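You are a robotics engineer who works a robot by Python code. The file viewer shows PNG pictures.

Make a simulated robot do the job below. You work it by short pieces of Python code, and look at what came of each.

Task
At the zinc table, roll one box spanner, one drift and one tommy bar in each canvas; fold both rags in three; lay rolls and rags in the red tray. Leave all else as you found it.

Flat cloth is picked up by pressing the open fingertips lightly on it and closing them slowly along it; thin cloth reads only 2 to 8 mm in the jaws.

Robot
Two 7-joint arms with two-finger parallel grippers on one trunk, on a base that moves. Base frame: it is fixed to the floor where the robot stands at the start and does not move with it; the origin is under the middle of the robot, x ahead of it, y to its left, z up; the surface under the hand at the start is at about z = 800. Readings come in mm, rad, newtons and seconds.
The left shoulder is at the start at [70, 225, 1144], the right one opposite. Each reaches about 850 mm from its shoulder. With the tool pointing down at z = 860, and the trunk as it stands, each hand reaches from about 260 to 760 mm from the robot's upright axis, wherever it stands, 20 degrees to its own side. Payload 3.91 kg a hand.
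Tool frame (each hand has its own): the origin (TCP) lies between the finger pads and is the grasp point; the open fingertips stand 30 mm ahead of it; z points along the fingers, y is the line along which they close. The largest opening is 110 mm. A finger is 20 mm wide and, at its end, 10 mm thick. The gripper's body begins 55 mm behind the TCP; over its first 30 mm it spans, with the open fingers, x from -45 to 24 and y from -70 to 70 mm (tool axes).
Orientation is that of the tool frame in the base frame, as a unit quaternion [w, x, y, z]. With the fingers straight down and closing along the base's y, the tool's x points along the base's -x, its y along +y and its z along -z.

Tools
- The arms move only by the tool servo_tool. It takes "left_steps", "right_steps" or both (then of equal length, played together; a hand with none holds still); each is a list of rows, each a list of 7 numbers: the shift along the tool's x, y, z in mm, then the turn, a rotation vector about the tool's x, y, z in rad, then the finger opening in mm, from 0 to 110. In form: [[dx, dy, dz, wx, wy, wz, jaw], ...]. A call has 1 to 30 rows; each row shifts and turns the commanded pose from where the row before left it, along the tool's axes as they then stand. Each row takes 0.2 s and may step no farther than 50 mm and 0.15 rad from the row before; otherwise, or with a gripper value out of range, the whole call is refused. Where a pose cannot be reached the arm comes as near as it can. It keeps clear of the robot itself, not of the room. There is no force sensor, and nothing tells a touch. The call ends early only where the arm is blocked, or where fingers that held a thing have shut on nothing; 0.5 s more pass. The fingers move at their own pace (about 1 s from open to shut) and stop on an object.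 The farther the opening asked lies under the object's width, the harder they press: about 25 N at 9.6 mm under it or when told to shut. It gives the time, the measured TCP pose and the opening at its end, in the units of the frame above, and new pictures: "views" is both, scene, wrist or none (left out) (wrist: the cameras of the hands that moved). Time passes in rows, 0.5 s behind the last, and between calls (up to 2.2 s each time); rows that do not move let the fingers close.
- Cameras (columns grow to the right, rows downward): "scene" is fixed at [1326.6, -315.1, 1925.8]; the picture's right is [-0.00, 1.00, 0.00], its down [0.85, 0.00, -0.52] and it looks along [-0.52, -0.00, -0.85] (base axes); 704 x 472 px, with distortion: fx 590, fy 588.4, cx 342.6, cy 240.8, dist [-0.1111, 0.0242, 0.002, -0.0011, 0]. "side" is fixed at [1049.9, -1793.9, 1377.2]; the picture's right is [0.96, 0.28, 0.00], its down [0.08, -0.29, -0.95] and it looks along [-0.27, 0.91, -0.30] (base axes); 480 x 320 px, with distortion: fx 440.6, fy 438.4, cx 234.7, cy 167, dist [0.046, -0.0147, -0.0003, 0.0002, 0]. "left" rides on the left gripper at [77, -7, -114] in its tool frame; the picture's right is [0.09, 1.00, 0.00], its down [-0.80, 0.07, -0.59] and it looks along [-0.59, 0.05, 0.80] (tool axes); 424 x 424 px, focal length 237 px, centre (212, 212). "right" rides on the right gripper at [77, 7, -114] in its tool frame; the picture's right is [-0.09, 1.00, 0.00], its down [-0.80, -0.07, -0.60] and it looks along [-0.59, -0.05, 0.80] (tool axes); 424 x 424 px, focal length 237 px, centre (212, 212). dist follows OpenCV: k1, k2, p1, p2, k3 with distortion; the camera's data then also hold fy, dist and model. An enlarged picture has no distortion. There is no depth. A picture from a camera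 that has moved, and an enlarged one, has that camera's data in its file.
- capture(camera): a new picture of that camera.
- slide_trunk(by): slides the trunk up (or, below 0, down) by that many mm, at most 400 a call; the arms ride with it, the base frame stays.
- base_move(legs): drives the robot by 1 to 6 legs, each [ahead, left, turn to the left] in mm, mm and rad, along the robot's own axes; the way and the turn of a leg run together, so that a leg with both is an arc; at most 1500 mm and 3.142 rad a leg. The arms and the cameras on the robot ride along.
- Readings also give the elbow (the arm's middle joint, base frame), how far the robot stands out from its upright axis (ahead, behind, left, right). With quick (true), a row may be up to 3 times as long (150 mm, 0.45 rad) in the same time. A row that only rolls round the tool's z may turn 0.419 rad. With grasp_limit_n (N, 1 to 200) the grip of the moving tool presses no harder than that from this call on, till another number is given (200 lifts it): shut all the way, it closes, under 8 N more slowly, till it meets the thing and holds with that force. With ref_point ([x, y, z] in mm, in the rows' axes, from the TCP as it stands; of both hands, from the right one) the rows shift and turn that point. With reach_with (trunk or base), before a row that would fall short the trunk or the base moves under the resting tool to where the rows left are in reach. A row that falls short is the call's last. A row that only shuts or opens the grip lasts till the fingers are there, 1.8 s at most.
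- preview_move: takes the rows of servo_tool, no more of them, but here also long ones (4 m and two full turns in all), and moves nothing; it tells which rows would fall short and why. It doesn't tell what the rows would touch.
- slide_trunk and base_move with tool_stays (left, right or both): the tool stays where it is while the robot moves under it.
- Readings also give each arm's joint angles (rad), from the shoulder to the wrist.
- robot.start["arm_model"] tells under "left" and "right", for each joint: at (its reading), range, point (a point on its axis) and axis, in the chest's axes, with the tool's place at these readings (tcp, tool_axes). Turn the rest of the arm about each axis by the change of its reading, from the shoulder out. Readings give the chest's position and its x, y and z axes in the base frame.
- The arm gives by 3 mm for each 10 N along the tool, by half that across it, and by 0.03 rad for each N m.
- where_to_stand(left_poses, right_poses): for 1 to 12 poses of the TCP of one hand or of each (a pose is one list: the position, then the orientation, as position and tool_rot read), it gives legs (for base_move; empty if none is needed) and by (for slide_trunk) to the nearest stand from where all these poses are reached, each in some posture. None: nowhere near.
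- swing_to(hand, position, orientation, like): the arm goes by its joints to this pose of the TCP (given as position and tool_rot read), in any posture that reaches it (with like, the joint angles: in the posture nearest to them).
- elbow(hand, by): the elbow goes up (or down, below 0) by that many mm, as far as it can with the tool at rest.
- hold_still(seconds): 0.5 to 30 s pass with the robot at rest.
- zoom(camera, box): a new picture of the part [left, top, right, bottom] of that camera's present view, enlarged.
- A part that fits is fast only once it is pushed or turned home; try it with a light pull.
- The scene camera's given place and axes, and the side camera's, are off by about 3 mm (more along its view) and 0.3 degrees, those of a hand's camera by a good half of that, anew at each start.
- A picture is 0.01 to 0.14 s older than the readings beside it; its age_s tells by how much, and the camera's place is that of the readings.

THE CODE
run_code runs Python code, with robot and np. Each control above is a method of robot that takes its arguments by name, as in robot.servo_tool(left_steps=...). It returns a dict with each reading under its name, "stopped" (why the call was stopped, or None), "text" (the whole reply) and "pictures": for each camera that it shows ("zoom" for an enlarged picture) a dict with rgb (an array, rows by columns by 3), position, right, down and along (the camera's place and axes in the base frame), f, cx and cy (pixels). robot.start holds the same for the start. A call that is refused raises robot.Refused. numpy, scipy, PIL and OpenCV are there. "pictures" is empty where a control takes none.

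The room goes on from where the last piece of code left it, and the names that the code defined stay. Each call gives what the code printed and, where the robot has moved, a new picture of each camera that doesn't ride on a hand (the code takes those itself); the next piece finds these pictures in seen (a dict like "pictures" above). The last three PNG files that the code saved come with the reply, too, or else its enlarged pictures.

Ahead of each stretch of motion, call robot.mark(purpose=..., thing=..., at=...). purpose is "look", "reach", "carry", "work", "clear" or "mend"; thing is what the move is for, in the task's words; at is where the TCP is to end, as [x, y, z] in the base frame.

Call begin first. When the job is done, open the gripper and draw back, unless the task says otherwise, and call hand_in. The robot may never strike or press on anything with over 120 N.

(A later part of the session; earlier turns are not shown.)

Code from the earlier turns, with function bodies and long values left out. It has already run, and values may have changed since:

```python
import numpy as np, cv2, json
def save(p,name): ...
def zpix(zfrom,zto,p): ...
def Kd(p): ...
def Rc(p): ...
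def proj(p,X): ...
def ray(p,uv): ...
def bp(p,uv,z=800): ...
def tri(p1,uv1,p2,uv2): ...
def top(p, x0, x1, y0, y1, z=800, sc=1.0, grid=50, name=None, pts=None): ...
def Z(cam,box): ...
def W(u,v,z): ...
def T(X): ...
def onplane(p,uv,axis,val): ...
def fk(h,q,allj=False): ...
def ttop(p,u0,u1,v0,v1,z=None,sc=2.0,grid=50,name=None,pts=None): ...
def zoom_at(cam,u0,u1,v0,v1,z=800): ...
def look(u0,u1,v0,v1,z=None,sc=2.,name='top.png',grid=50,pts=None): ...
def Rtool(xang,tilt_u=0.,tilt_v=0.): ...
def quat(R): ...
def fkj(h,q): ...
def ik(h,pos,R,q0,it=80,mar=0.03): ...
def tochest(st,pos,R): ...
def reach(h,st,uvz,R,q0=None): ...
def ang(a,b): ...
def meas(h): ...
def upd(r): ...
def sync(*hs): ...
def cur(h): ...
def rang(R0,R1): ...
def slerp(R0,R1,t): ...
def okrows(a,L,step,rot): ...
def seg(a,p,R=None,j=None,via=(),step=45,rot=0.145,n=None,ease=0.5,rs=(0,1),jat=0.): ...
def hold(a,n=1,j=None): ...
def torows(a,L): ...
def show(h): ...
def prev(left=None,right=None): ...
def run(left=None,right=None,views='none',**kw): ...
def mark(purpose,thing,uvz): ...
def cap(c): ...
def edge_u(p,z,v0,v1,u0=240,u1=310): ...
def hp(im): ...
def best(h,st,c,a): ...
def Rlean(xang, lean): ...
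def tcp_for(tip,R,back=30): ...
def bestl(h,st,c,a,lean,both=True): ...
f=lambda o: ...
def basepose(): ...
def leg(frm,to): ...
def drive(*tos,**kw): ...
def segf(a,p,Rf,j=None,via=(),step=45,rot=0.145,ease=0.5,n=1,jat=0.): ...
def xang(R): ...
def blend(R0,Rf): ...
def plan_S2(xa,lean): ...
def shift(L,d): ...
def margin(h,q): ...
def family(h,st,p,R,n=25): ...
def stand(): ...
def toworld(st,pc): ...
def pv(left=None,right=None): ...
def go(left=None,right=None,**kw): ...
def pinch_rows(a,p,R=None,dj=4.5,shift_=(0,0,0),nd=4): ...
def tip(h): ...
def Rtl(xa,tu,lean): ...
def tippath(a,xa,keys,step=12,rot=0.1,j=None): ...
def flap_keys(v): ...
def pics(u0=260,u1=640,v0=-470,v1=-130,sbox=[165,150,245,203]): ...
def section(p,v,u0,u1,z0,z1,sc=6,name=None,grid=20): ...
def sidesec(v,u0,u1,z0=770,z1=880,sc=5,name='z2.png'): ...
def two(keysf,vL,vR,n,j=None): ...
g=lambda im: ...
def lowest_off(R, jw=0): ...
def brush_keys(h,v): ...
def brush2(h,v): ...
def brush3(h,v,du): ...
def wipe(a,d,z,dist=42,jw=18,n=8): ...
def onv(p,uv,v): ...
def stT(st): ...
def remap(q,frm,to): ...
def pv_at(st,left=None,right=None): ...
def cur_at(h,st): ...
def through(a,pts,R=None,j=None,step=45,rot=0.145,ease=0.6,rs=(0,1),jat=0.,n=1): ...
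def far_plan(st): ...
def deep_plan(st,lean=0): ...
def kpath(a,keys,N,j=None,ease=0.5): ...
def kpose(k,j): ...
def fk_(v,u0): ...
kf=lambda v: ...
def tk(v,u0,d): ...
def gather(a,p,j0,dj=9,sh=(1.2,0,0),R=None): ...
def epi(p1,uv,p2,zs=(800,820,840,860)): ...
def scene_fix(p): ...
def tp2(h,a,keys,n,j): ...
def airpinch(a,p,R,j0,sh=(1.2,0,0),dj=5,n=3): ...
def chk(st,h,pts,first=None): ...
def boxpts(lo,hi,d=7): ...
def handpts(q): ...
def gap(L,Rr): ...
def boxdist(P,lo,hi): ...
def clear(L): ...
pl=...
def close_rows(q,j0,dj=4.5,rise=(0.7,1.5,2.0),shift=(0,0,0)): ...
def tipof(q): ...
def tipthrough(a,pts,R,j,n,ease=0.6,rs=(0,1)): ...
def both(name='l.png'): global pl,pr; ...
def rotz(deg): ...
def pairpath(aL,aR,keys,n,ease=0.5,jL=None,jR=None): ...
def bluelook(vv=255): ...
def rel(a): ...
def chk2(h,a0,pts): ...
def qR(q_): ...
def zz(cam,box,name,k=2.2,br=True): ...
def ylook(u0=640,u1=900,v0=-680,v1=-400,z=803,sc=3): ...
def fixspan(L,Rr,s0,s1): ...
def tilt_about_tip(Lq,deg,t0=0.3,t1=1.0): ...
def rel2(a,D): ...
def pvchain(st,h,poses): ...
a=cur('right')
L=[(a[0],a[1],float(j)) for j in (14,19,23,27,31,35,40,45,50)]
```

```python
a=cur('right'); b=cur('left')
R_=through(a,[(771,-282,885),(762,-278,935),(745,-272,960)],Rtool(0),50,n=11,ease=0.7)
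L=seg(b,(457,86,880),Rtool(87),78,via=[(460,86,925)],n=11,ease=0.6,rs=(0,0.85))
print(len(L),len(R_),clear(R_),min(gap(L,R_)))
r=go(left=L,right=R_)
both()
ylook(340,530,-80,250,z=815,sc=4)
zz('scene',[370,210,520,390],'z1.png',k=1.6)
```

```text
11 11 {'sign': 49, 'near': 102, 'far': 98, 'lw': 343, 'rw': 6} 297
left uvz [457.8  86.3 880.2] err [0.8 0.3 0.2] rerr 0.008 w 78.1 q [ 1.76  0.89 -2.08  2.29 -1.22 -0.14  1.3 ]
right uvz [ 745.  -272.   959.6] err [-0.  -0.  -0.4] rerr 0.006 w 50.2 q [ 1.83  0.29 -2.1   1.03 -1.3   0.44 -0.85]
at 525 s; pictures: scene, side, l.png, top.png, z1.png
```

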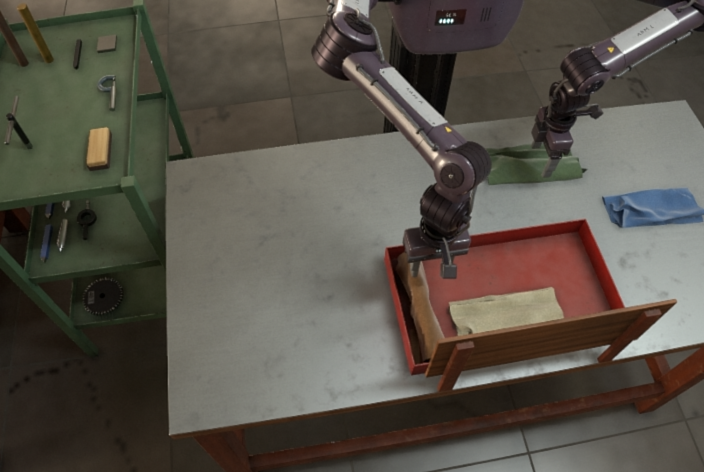

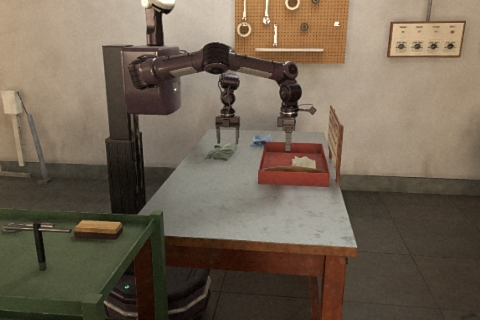

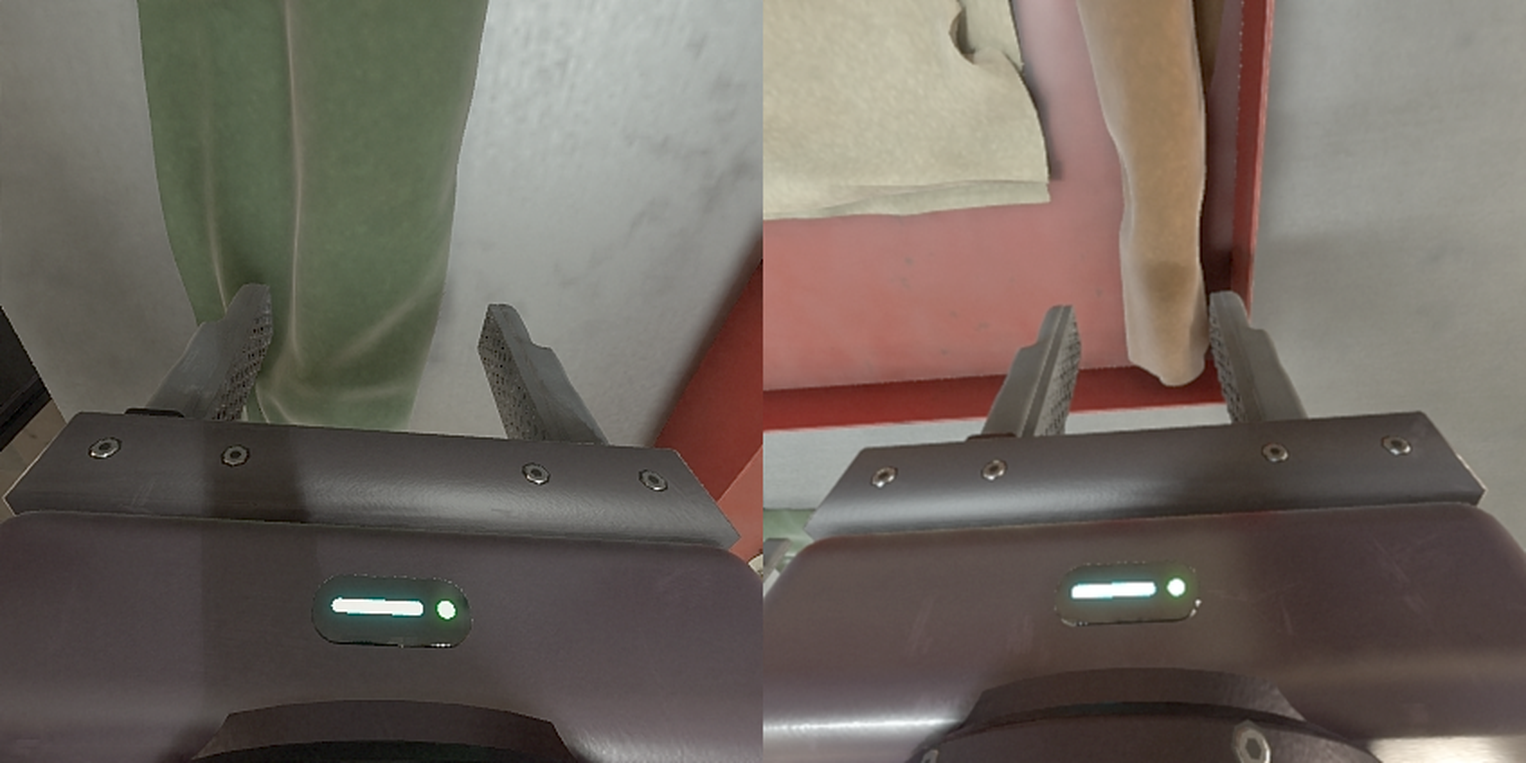

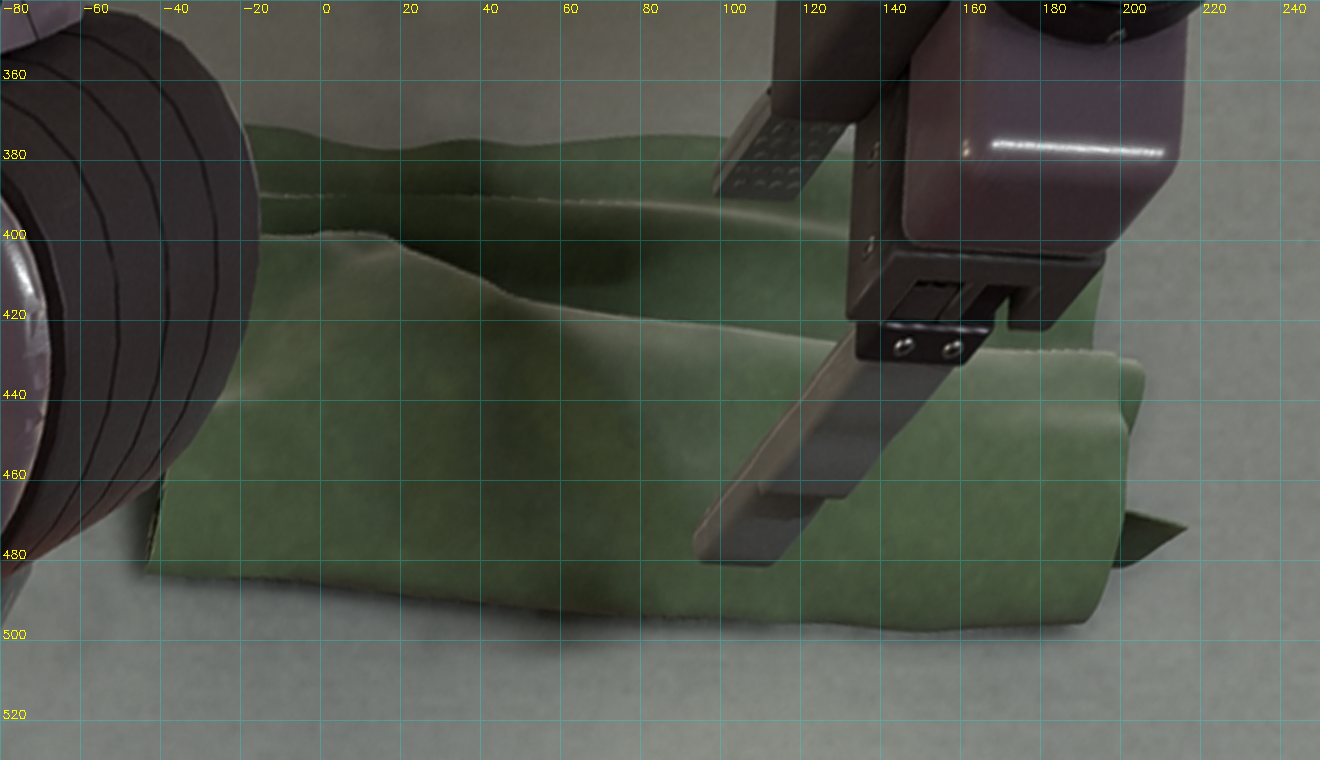

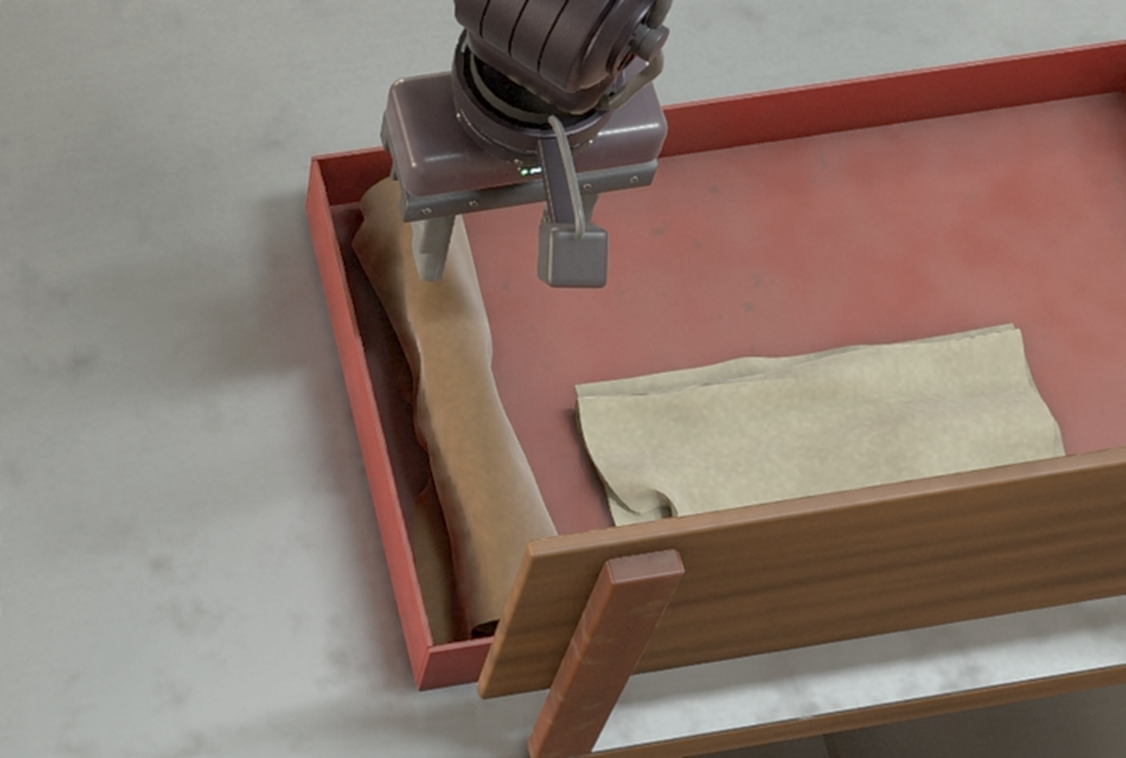

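```python
ttop(pl,350,530,-60,200,803,5,10,'top.png')
ttop(pl,350,530,-60,200,822,5,10,'z1.png')
sidesec(86,350,540,780,900,6,'z2.png')
```

```text
at 525 s; pictures: top.png, z1.png, z2.png
```

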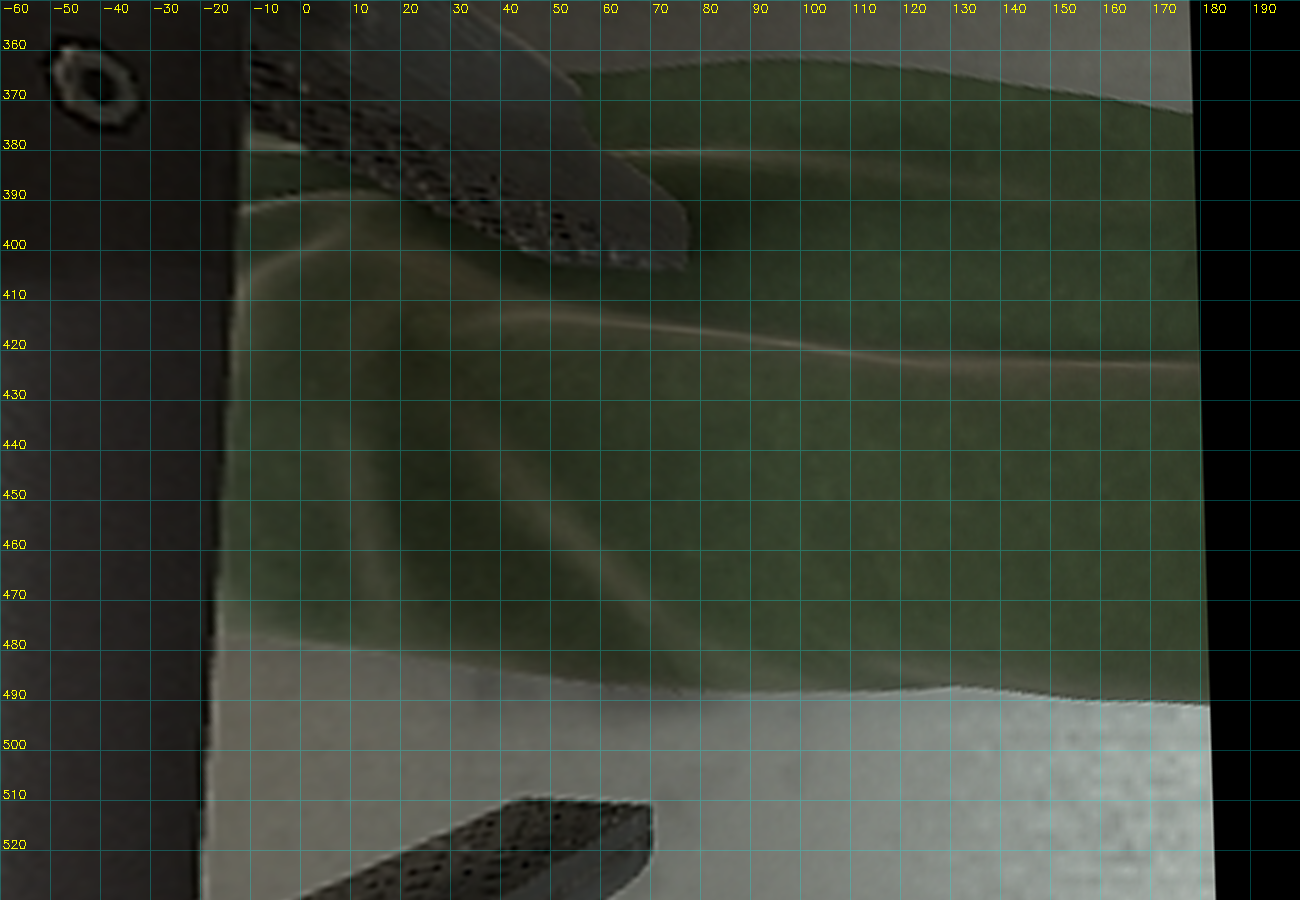

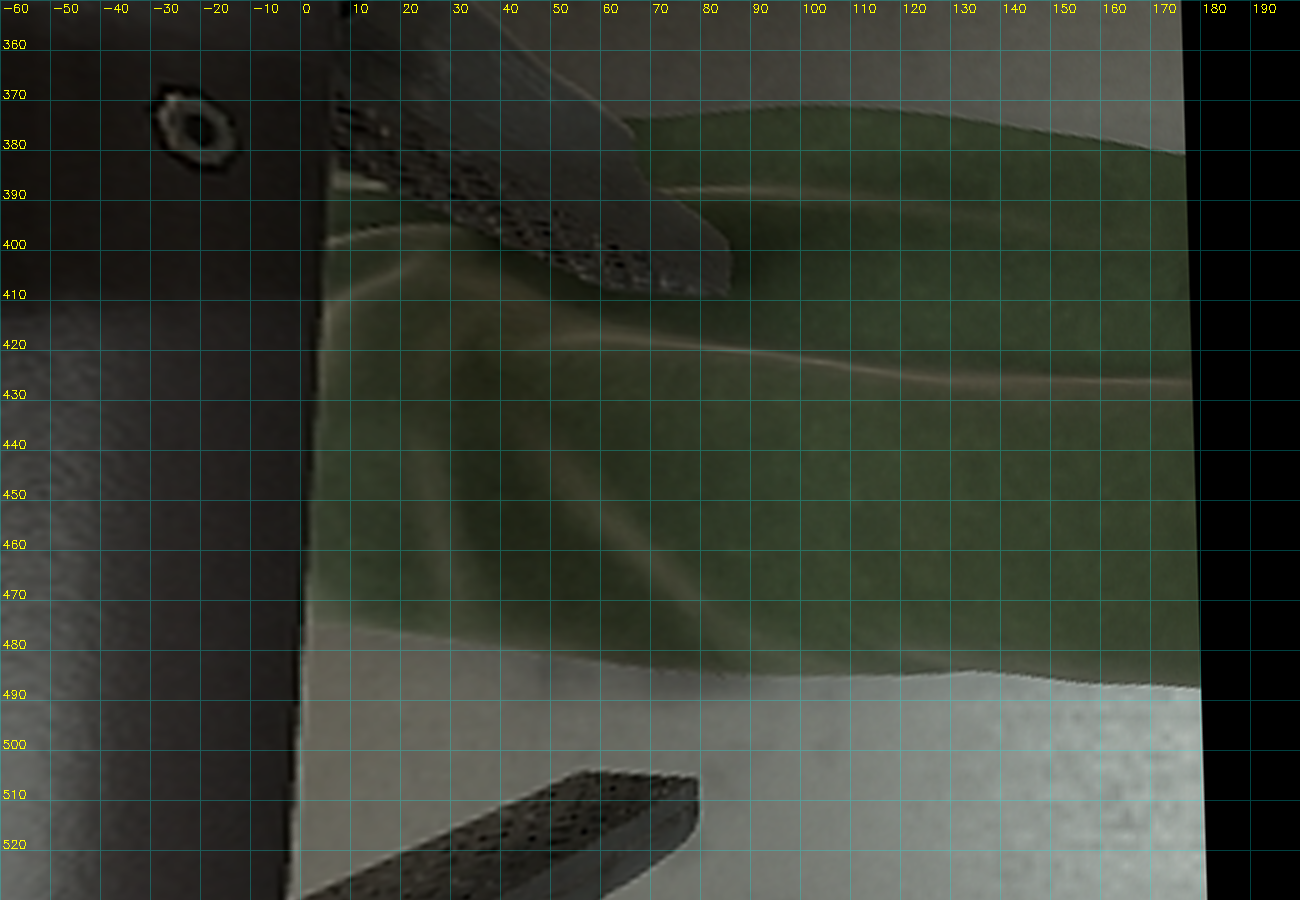

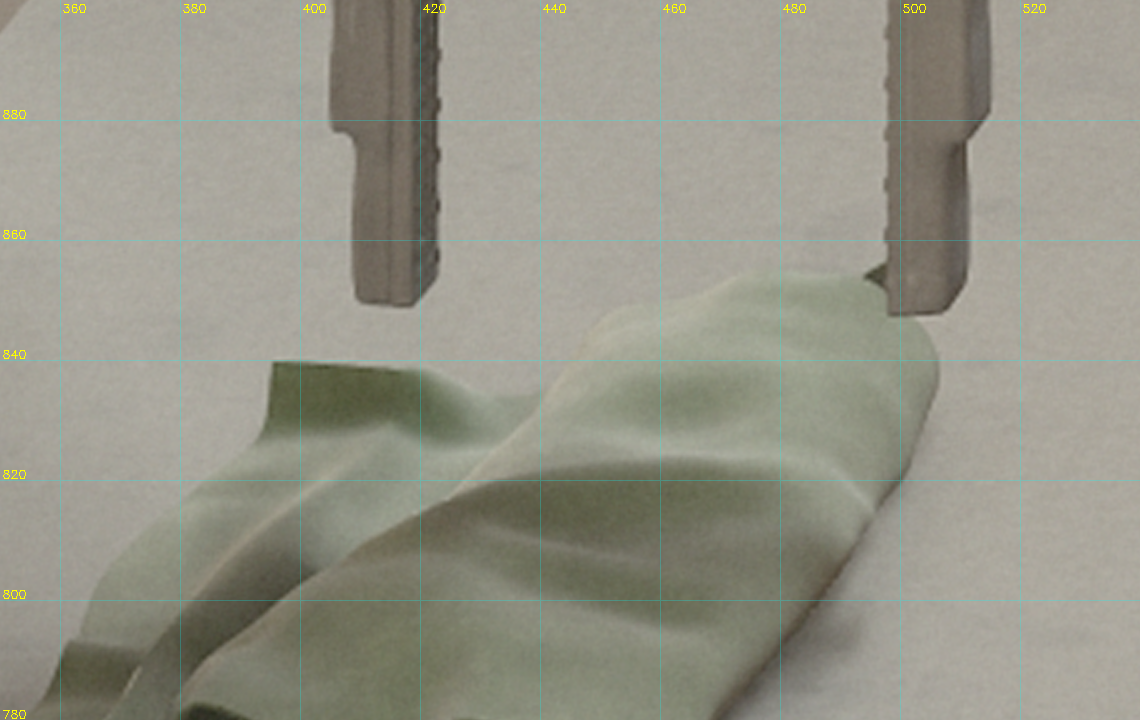

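```python
b=cur('left')
mark('reach','green roll',(452,87,832))
L=seg(b,(451.5,87,831.8),Rtool(85),88,via=[(451.5,87,860)],n=8,ease=0.8,rs=(0,0.6))
q=L[-1]
L+= [(q[0],q[1],float(j)) for j in np.arange(84,43,-4)]
r=go(left=L)
both()
sidesec(-40,350,520,780,880,7,'z2.png')
ylook(340,530,-80,250,z=815,sc=4)
```

```text
left uvz [452.3  86.7 832.4] err [ 0.8 -0.3  0.6] rerr 0.003 w 47.8 q [ 1.65  0.85 -2.15  2.22 -1.12 -0.27  1.22]
at 540 s; pictures: scene, side, l.png, z2.png, top.png
```

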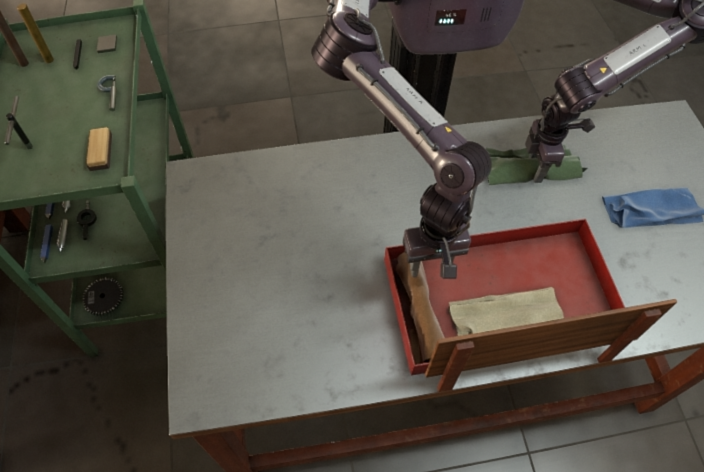

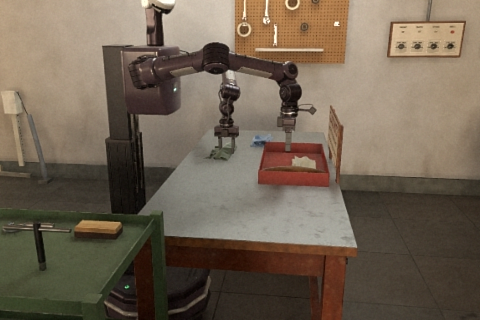

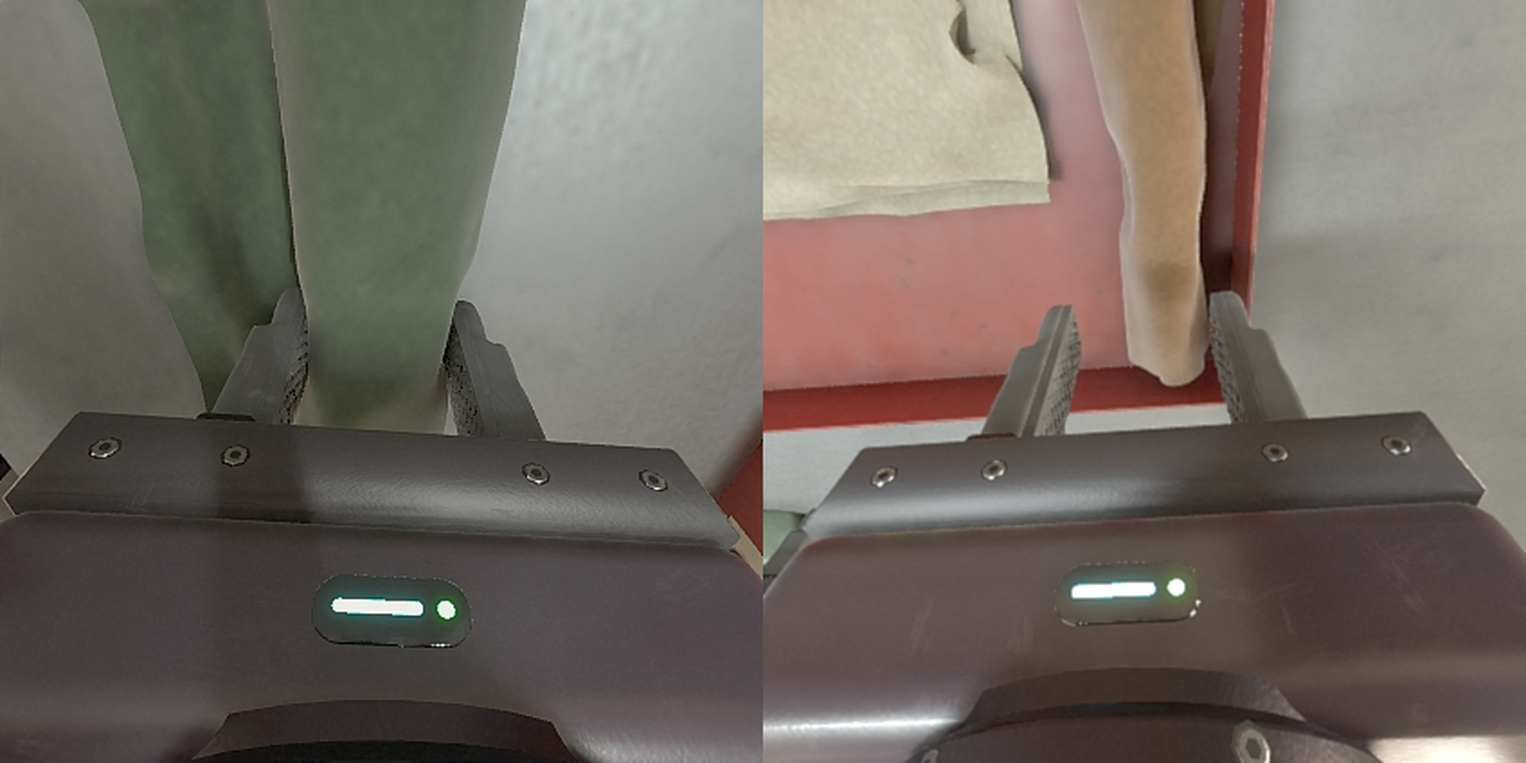

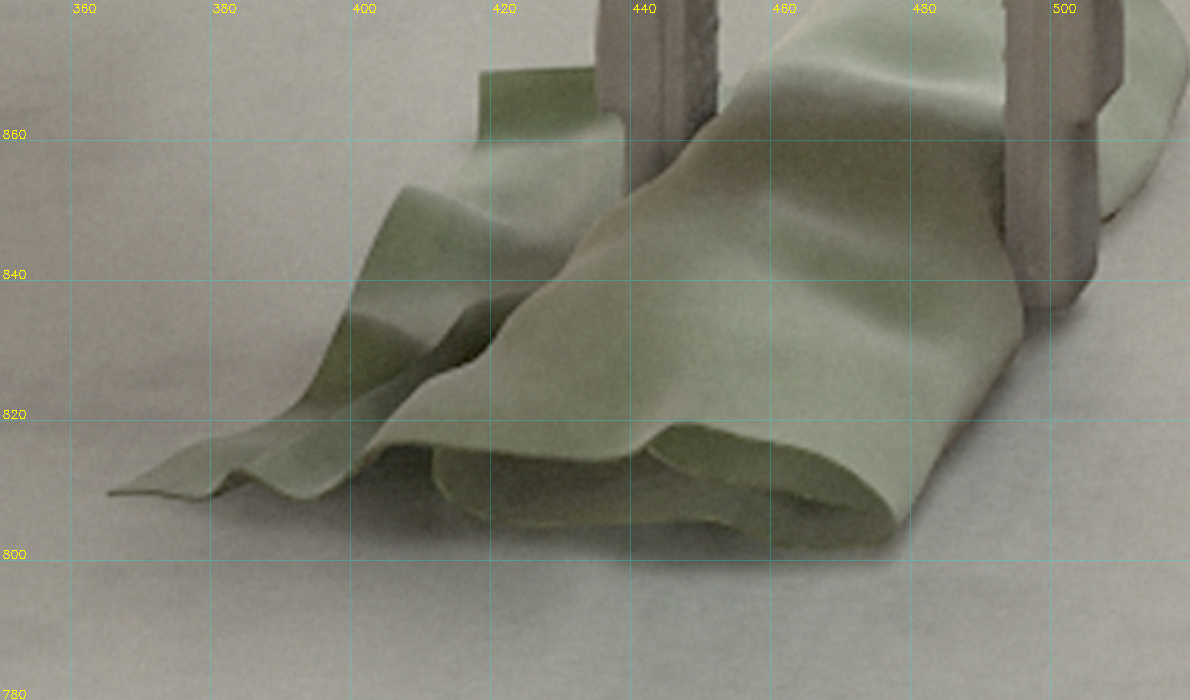

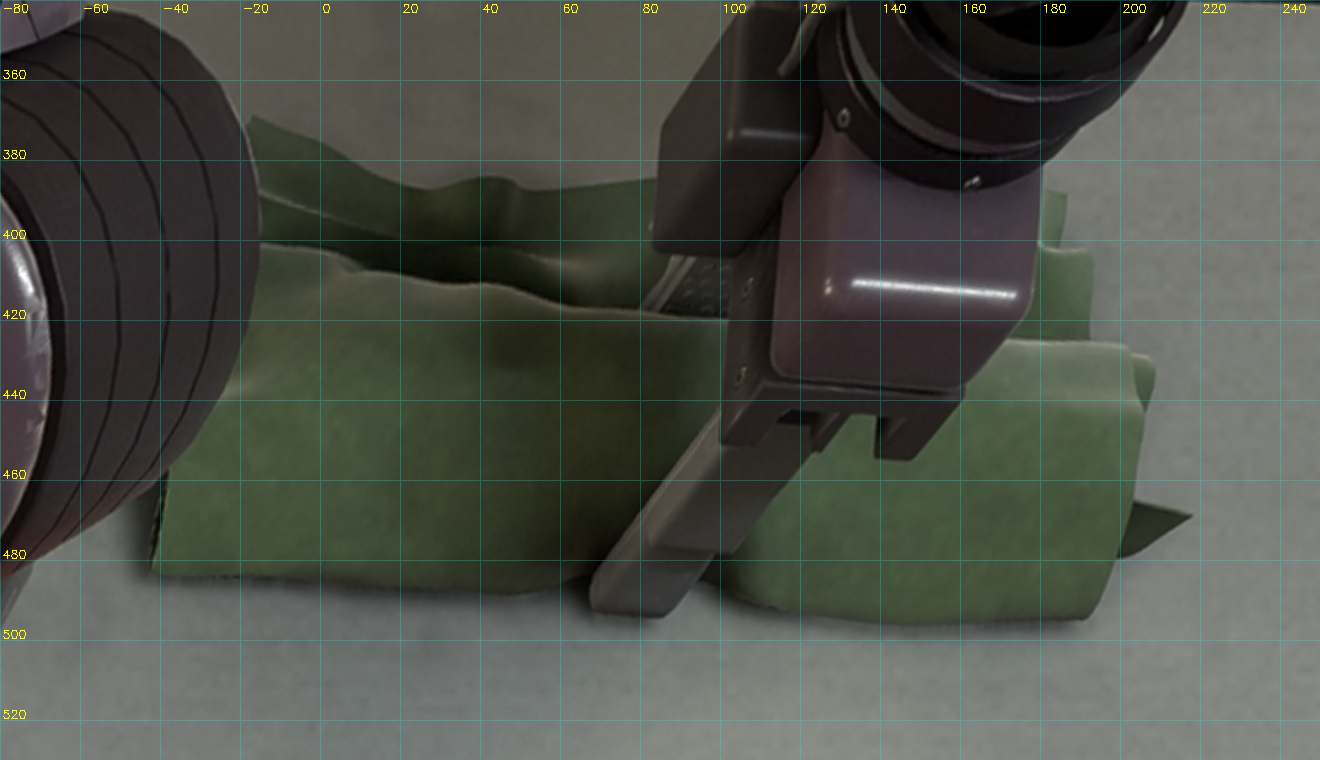

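```python
b=cur('left')
mark('carry','green roll',(770,78,855))
L=[(b[0],b[1],float(j)) for j in (40,36,32,28,24)]+[(b[0],b[1],0.)]
r=go(left=L)
b=cur('left')
L=[(b[0]+np.array([0,0,1.2*i]),b[1],0.) for i in range(1,11)]
r=go(left=L)
both()
sidesec(-40,350,520,780,880,7,'z2.png')
ylook(340,530,-80,250,z=815,sc=4)
```

```text
left uvz [452.   86.8 832.4] err [ 0.5 -0.2  0.6] rerr 0.005 w 31.6 q [ 1.65  0.86 -2.15  2.22 -1.11 -0.26  1.21]
left uvz [451.8  87.  843.5] err [ 0.3 -0.  -0.3] rerr 0.005 w 31.5 q [ 1.71  0.86 -2.15  2.25 -1.13 -0.22  1.24]
at 545 s; pictures: scene, side, l.png, z2.png, top.png
```

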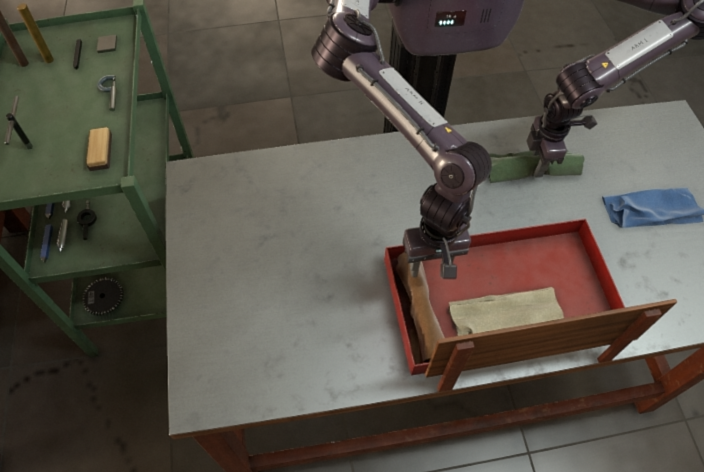

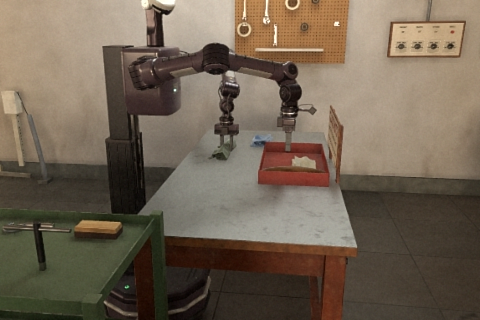

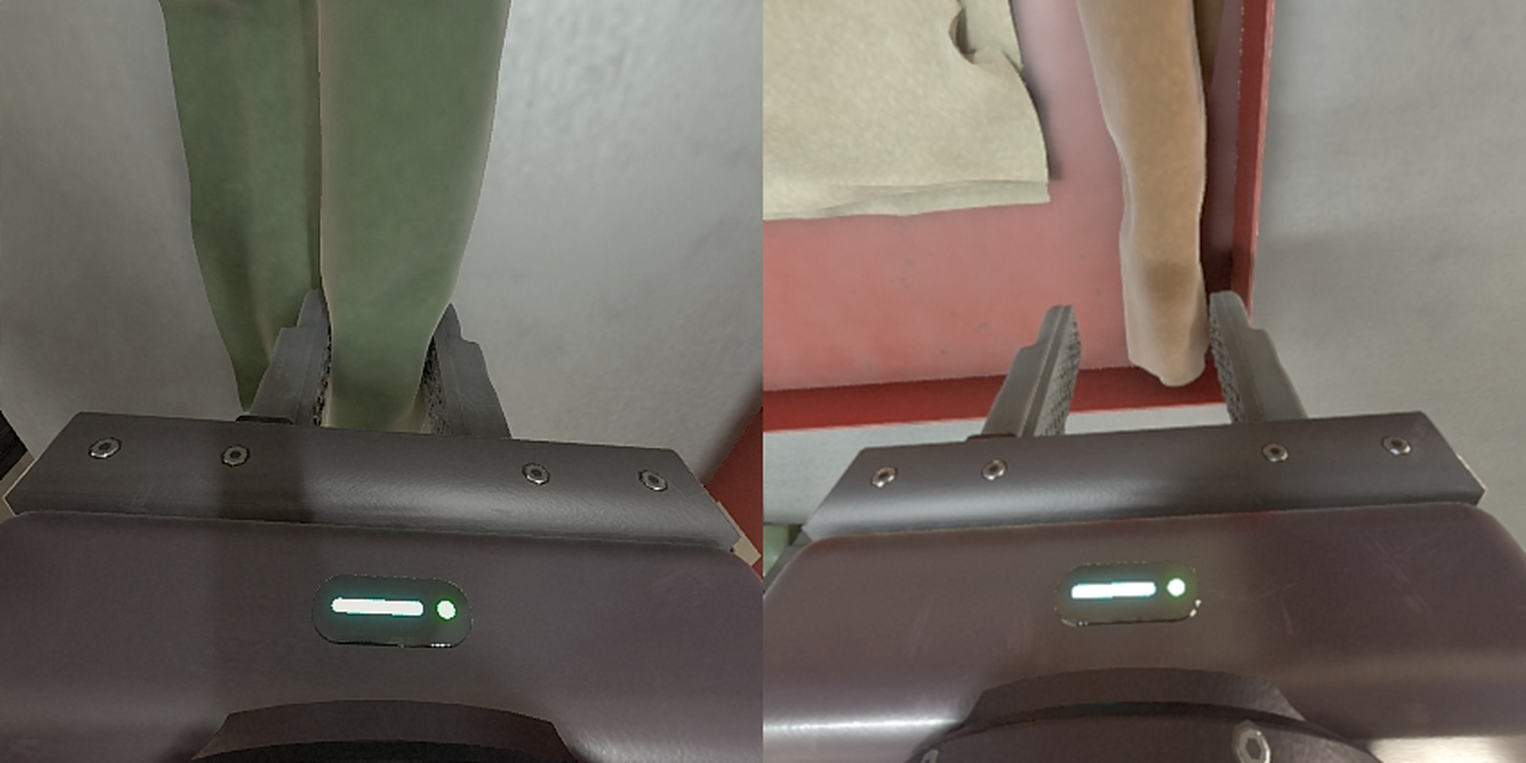

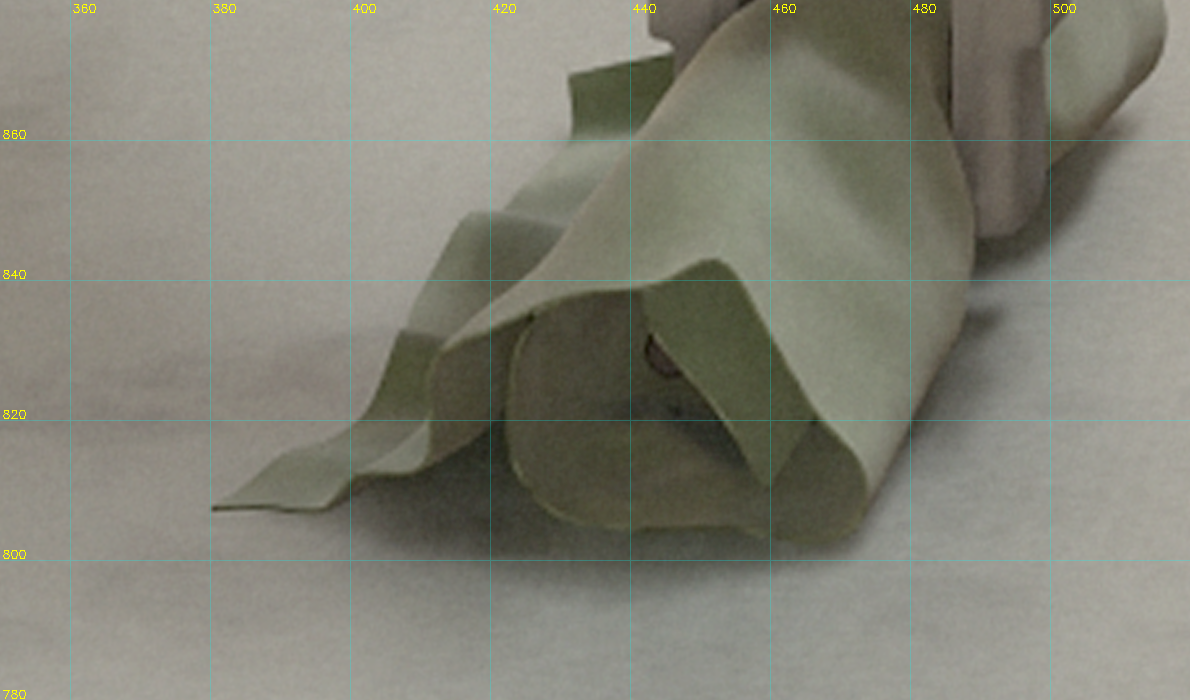

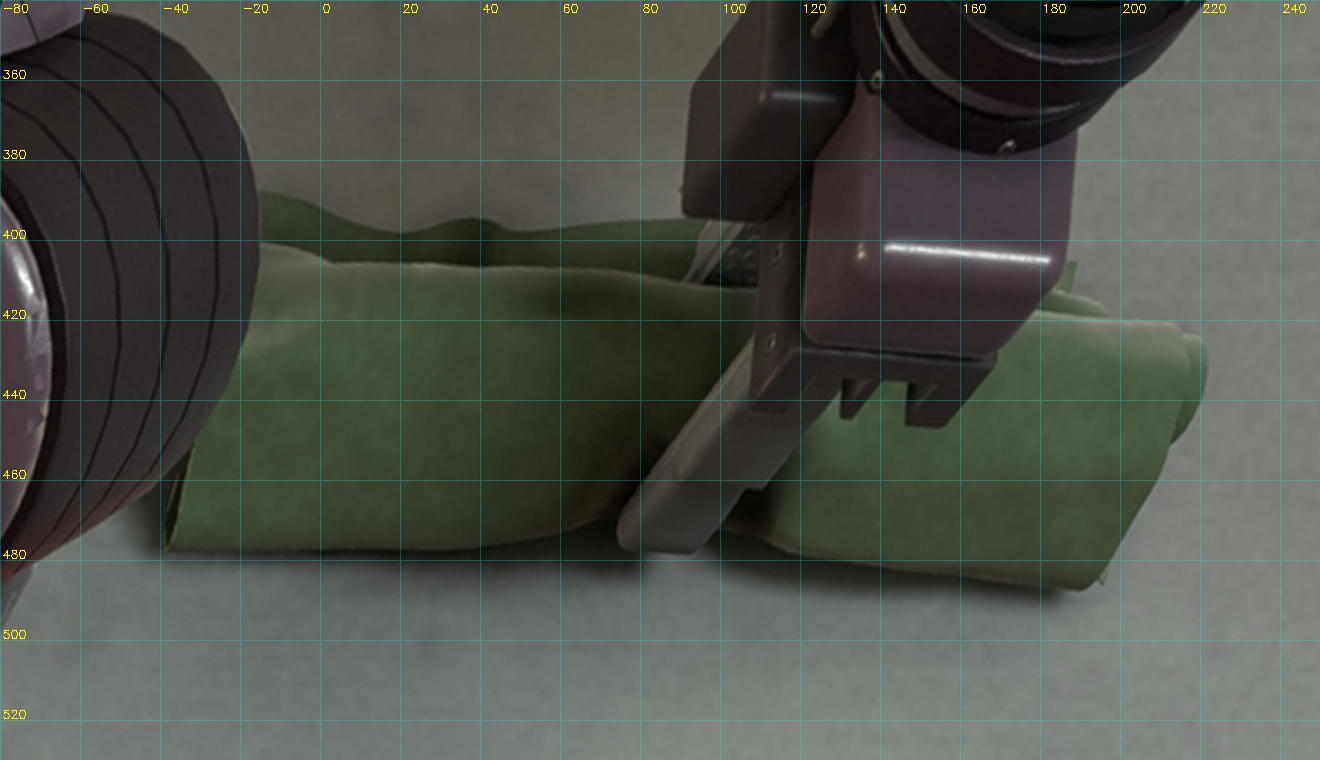

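```python
b=cur('left')
L=[(b[0]+np.array([0,0,1.6*i]),b[1],0.) for i in range(1,13)]
r=go(left=L)
both()
sidesec(-40,350,520,780,900,7,'z2.png')
zz('scene',[470,100,610,200],'z1.png',k=1.8)
```

```text
left uvz [451.8  87.  862.8] err [ 0.3 -0.  -0.2] rerr 0.006 w 31.2 q [ 1.75  0.88 -2.13  2.29 -1.17 -0.18  1.26]
at 548 s; pictures: scene, side, l.png, z2.png, z1.png
```

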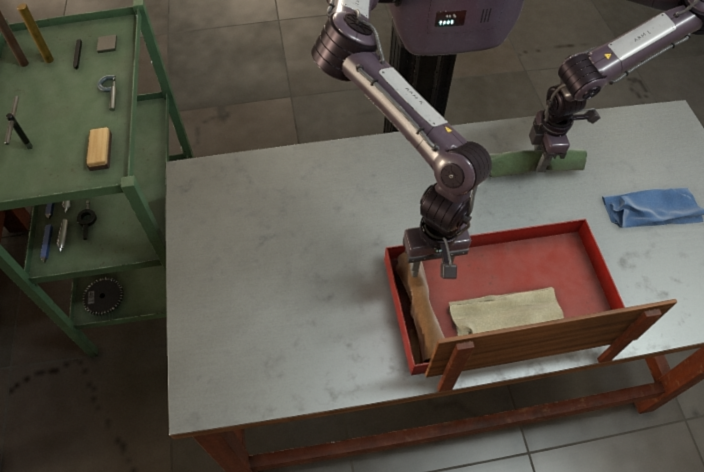

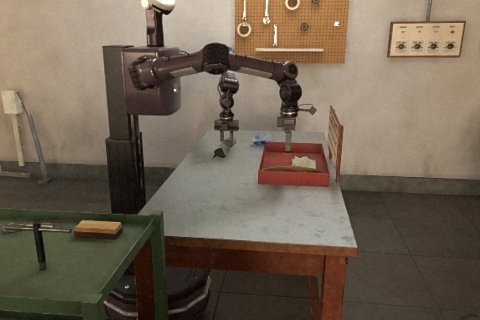

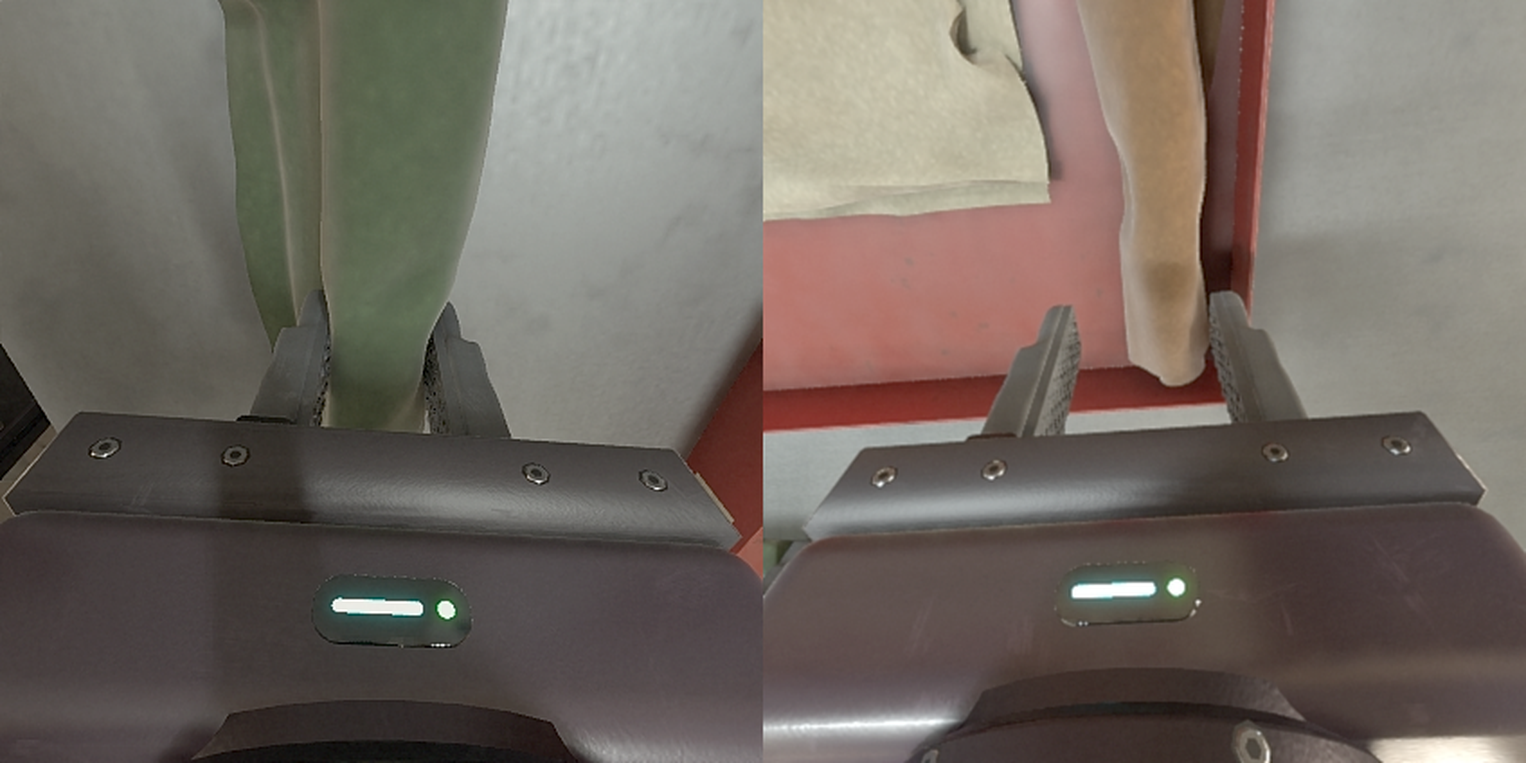

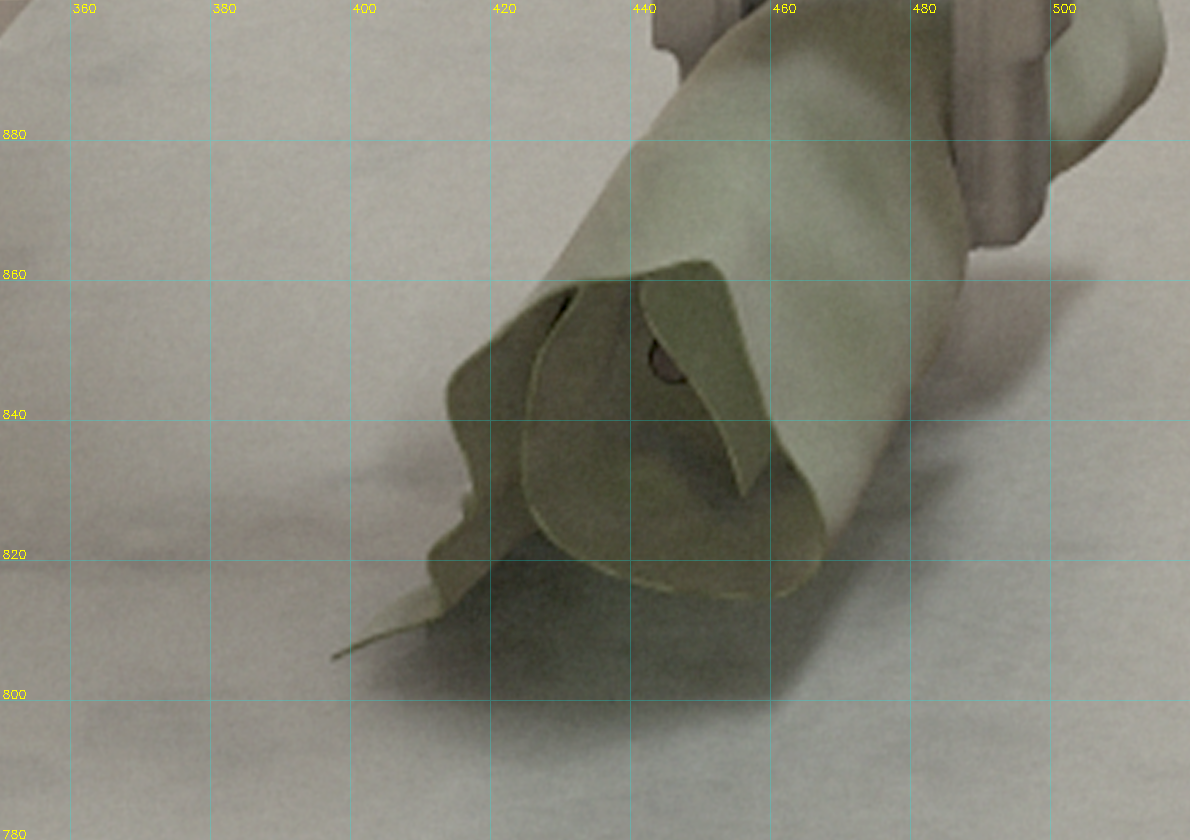

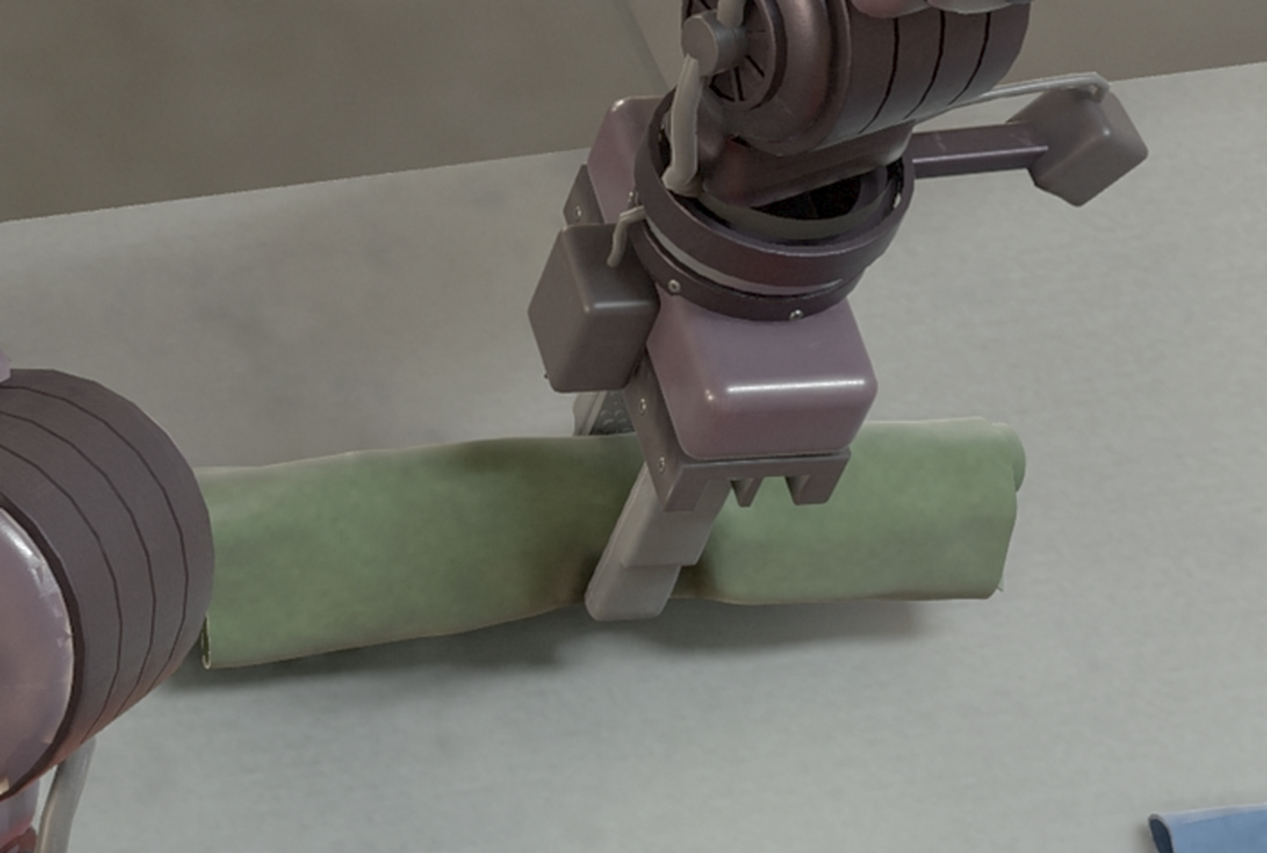

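```python
b=cur('left'); a=cur('right')
L=through(b,[(461,86,895),(515,80,930),(645,64,938),(774,54,934)],Rtool(0),0,n=30,ease=0.9,rs=(0.15,0.95))
R_=seg(a,(520,-215,965),Rtool(-90),62,via=[(640,-270,975)],n=22,ease=0.8)
print(len(L),clear(L),clear(R_),min(gap(L,R_)))
r=go(left=L,right=R_)
ylook(560,950,-80,220,z=900,sc=3)
sidesec(54,600,950,780,1000,4,'z2.png')
both()
```

```text
30 {'sign': 46, 'near': 50, 'far': 127, 'lw': 68, 'rw': 331} {'sign': 77, 'near': 80, 'far': 164, 'lw': 334, 'rw': 74} 150
STOP stopped in row 13 (left hand): the held thing left the tool; the commanded pose is now the measured one clock: 551.1
left_position: [527.0, 163.0, 933.0]
left_tool_rot: [0.001, 0.833, 0.553, 0.0]
left_width: 0.0
left_joint angles: [1.902, 0.761, -2.028, 2.042, -1.262, 0.106, 0.688]
left_elbow: [361.0, 385.0, 1283.0]
right_position: [645.5, -148.5, 968.0]
right_tool_rot: [0.001, 0.939, -0.344, 0.001]
right_width: 62.1
right_joint angles: [1.988, 0.574, -2.066, 1.772, -1.248, 0.284, 0.447]
right_elbow: [508.0, -394.0, 1313.0]
left joints allow a turn about the tool's z of: [3.84, -2.269]
right joints allow a turn about the tool's z of: [2.618, -3.665]
trunk travel left (down, up): [-711.0, 229.0]
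robot x, y, heading: [140.3, -76.2, 0.16]
stands out: [560.0, 260.0, 490.0, 450.0]
chest position: [145.7, -73.0, 1216.0]
chest axes: [[0.9877, 0.1564, -0.0045], [-0.1564, 0.9877, -0.0002], [0.0044, 0.0009, 1.0]]
stopped in row 13 (left hand): the held thing left the tool; the commanded pose is now the measured one
left uvz [546.4  75.9 933. ] err [-227.6   21.9   -1. ] rerr 1.010 w 0.0 q [ 1.9   0.76 -2.03  2.04 -1.26  0.11  0.69]
right uvz [ 613.1 -250.7  968. ] err [ 93.1 -35.7   3. ] rerr 0.706 w 62.1 q [ 1.99  0.57 -2.07  1.77 -1.25  0.28  0.45]
Traceback (most recent call last):
  File "code206", line 5, in <module>
    r=go(left=L,right=R_)
  File "code30", line 12, in go
    return run(left,right,**kw)
  File "code10", line 63, in run
    sync(*D); raise RuntimeError('stopped')
              ^^^^^^^^^^^^^^^^^^^^^^^^^^^^^
RuntimeError: stopped
at 551 s; pictures: scene, side
```

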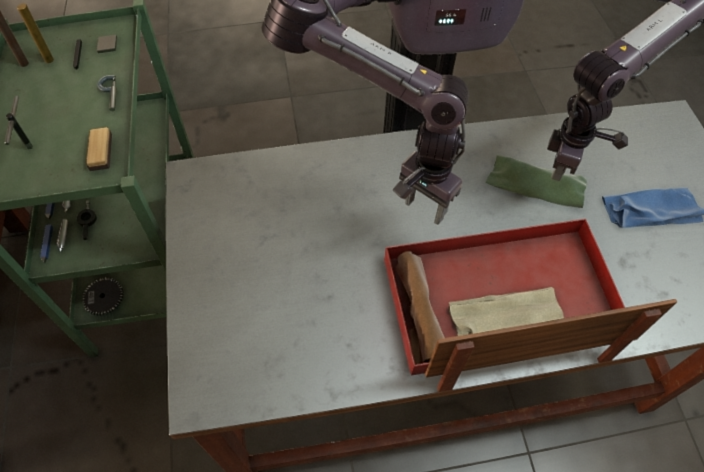

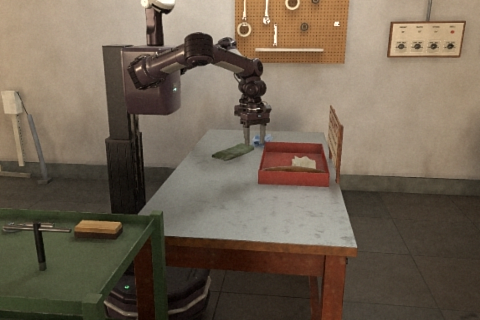

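```python
ylook(380,620,-80,250,z=812,sc=4)
sidesec(-20,380,600,780,900,6,'z2.png')
both()
```

```text
at 553 s; pictures: top.png, z2.png, l.png
```

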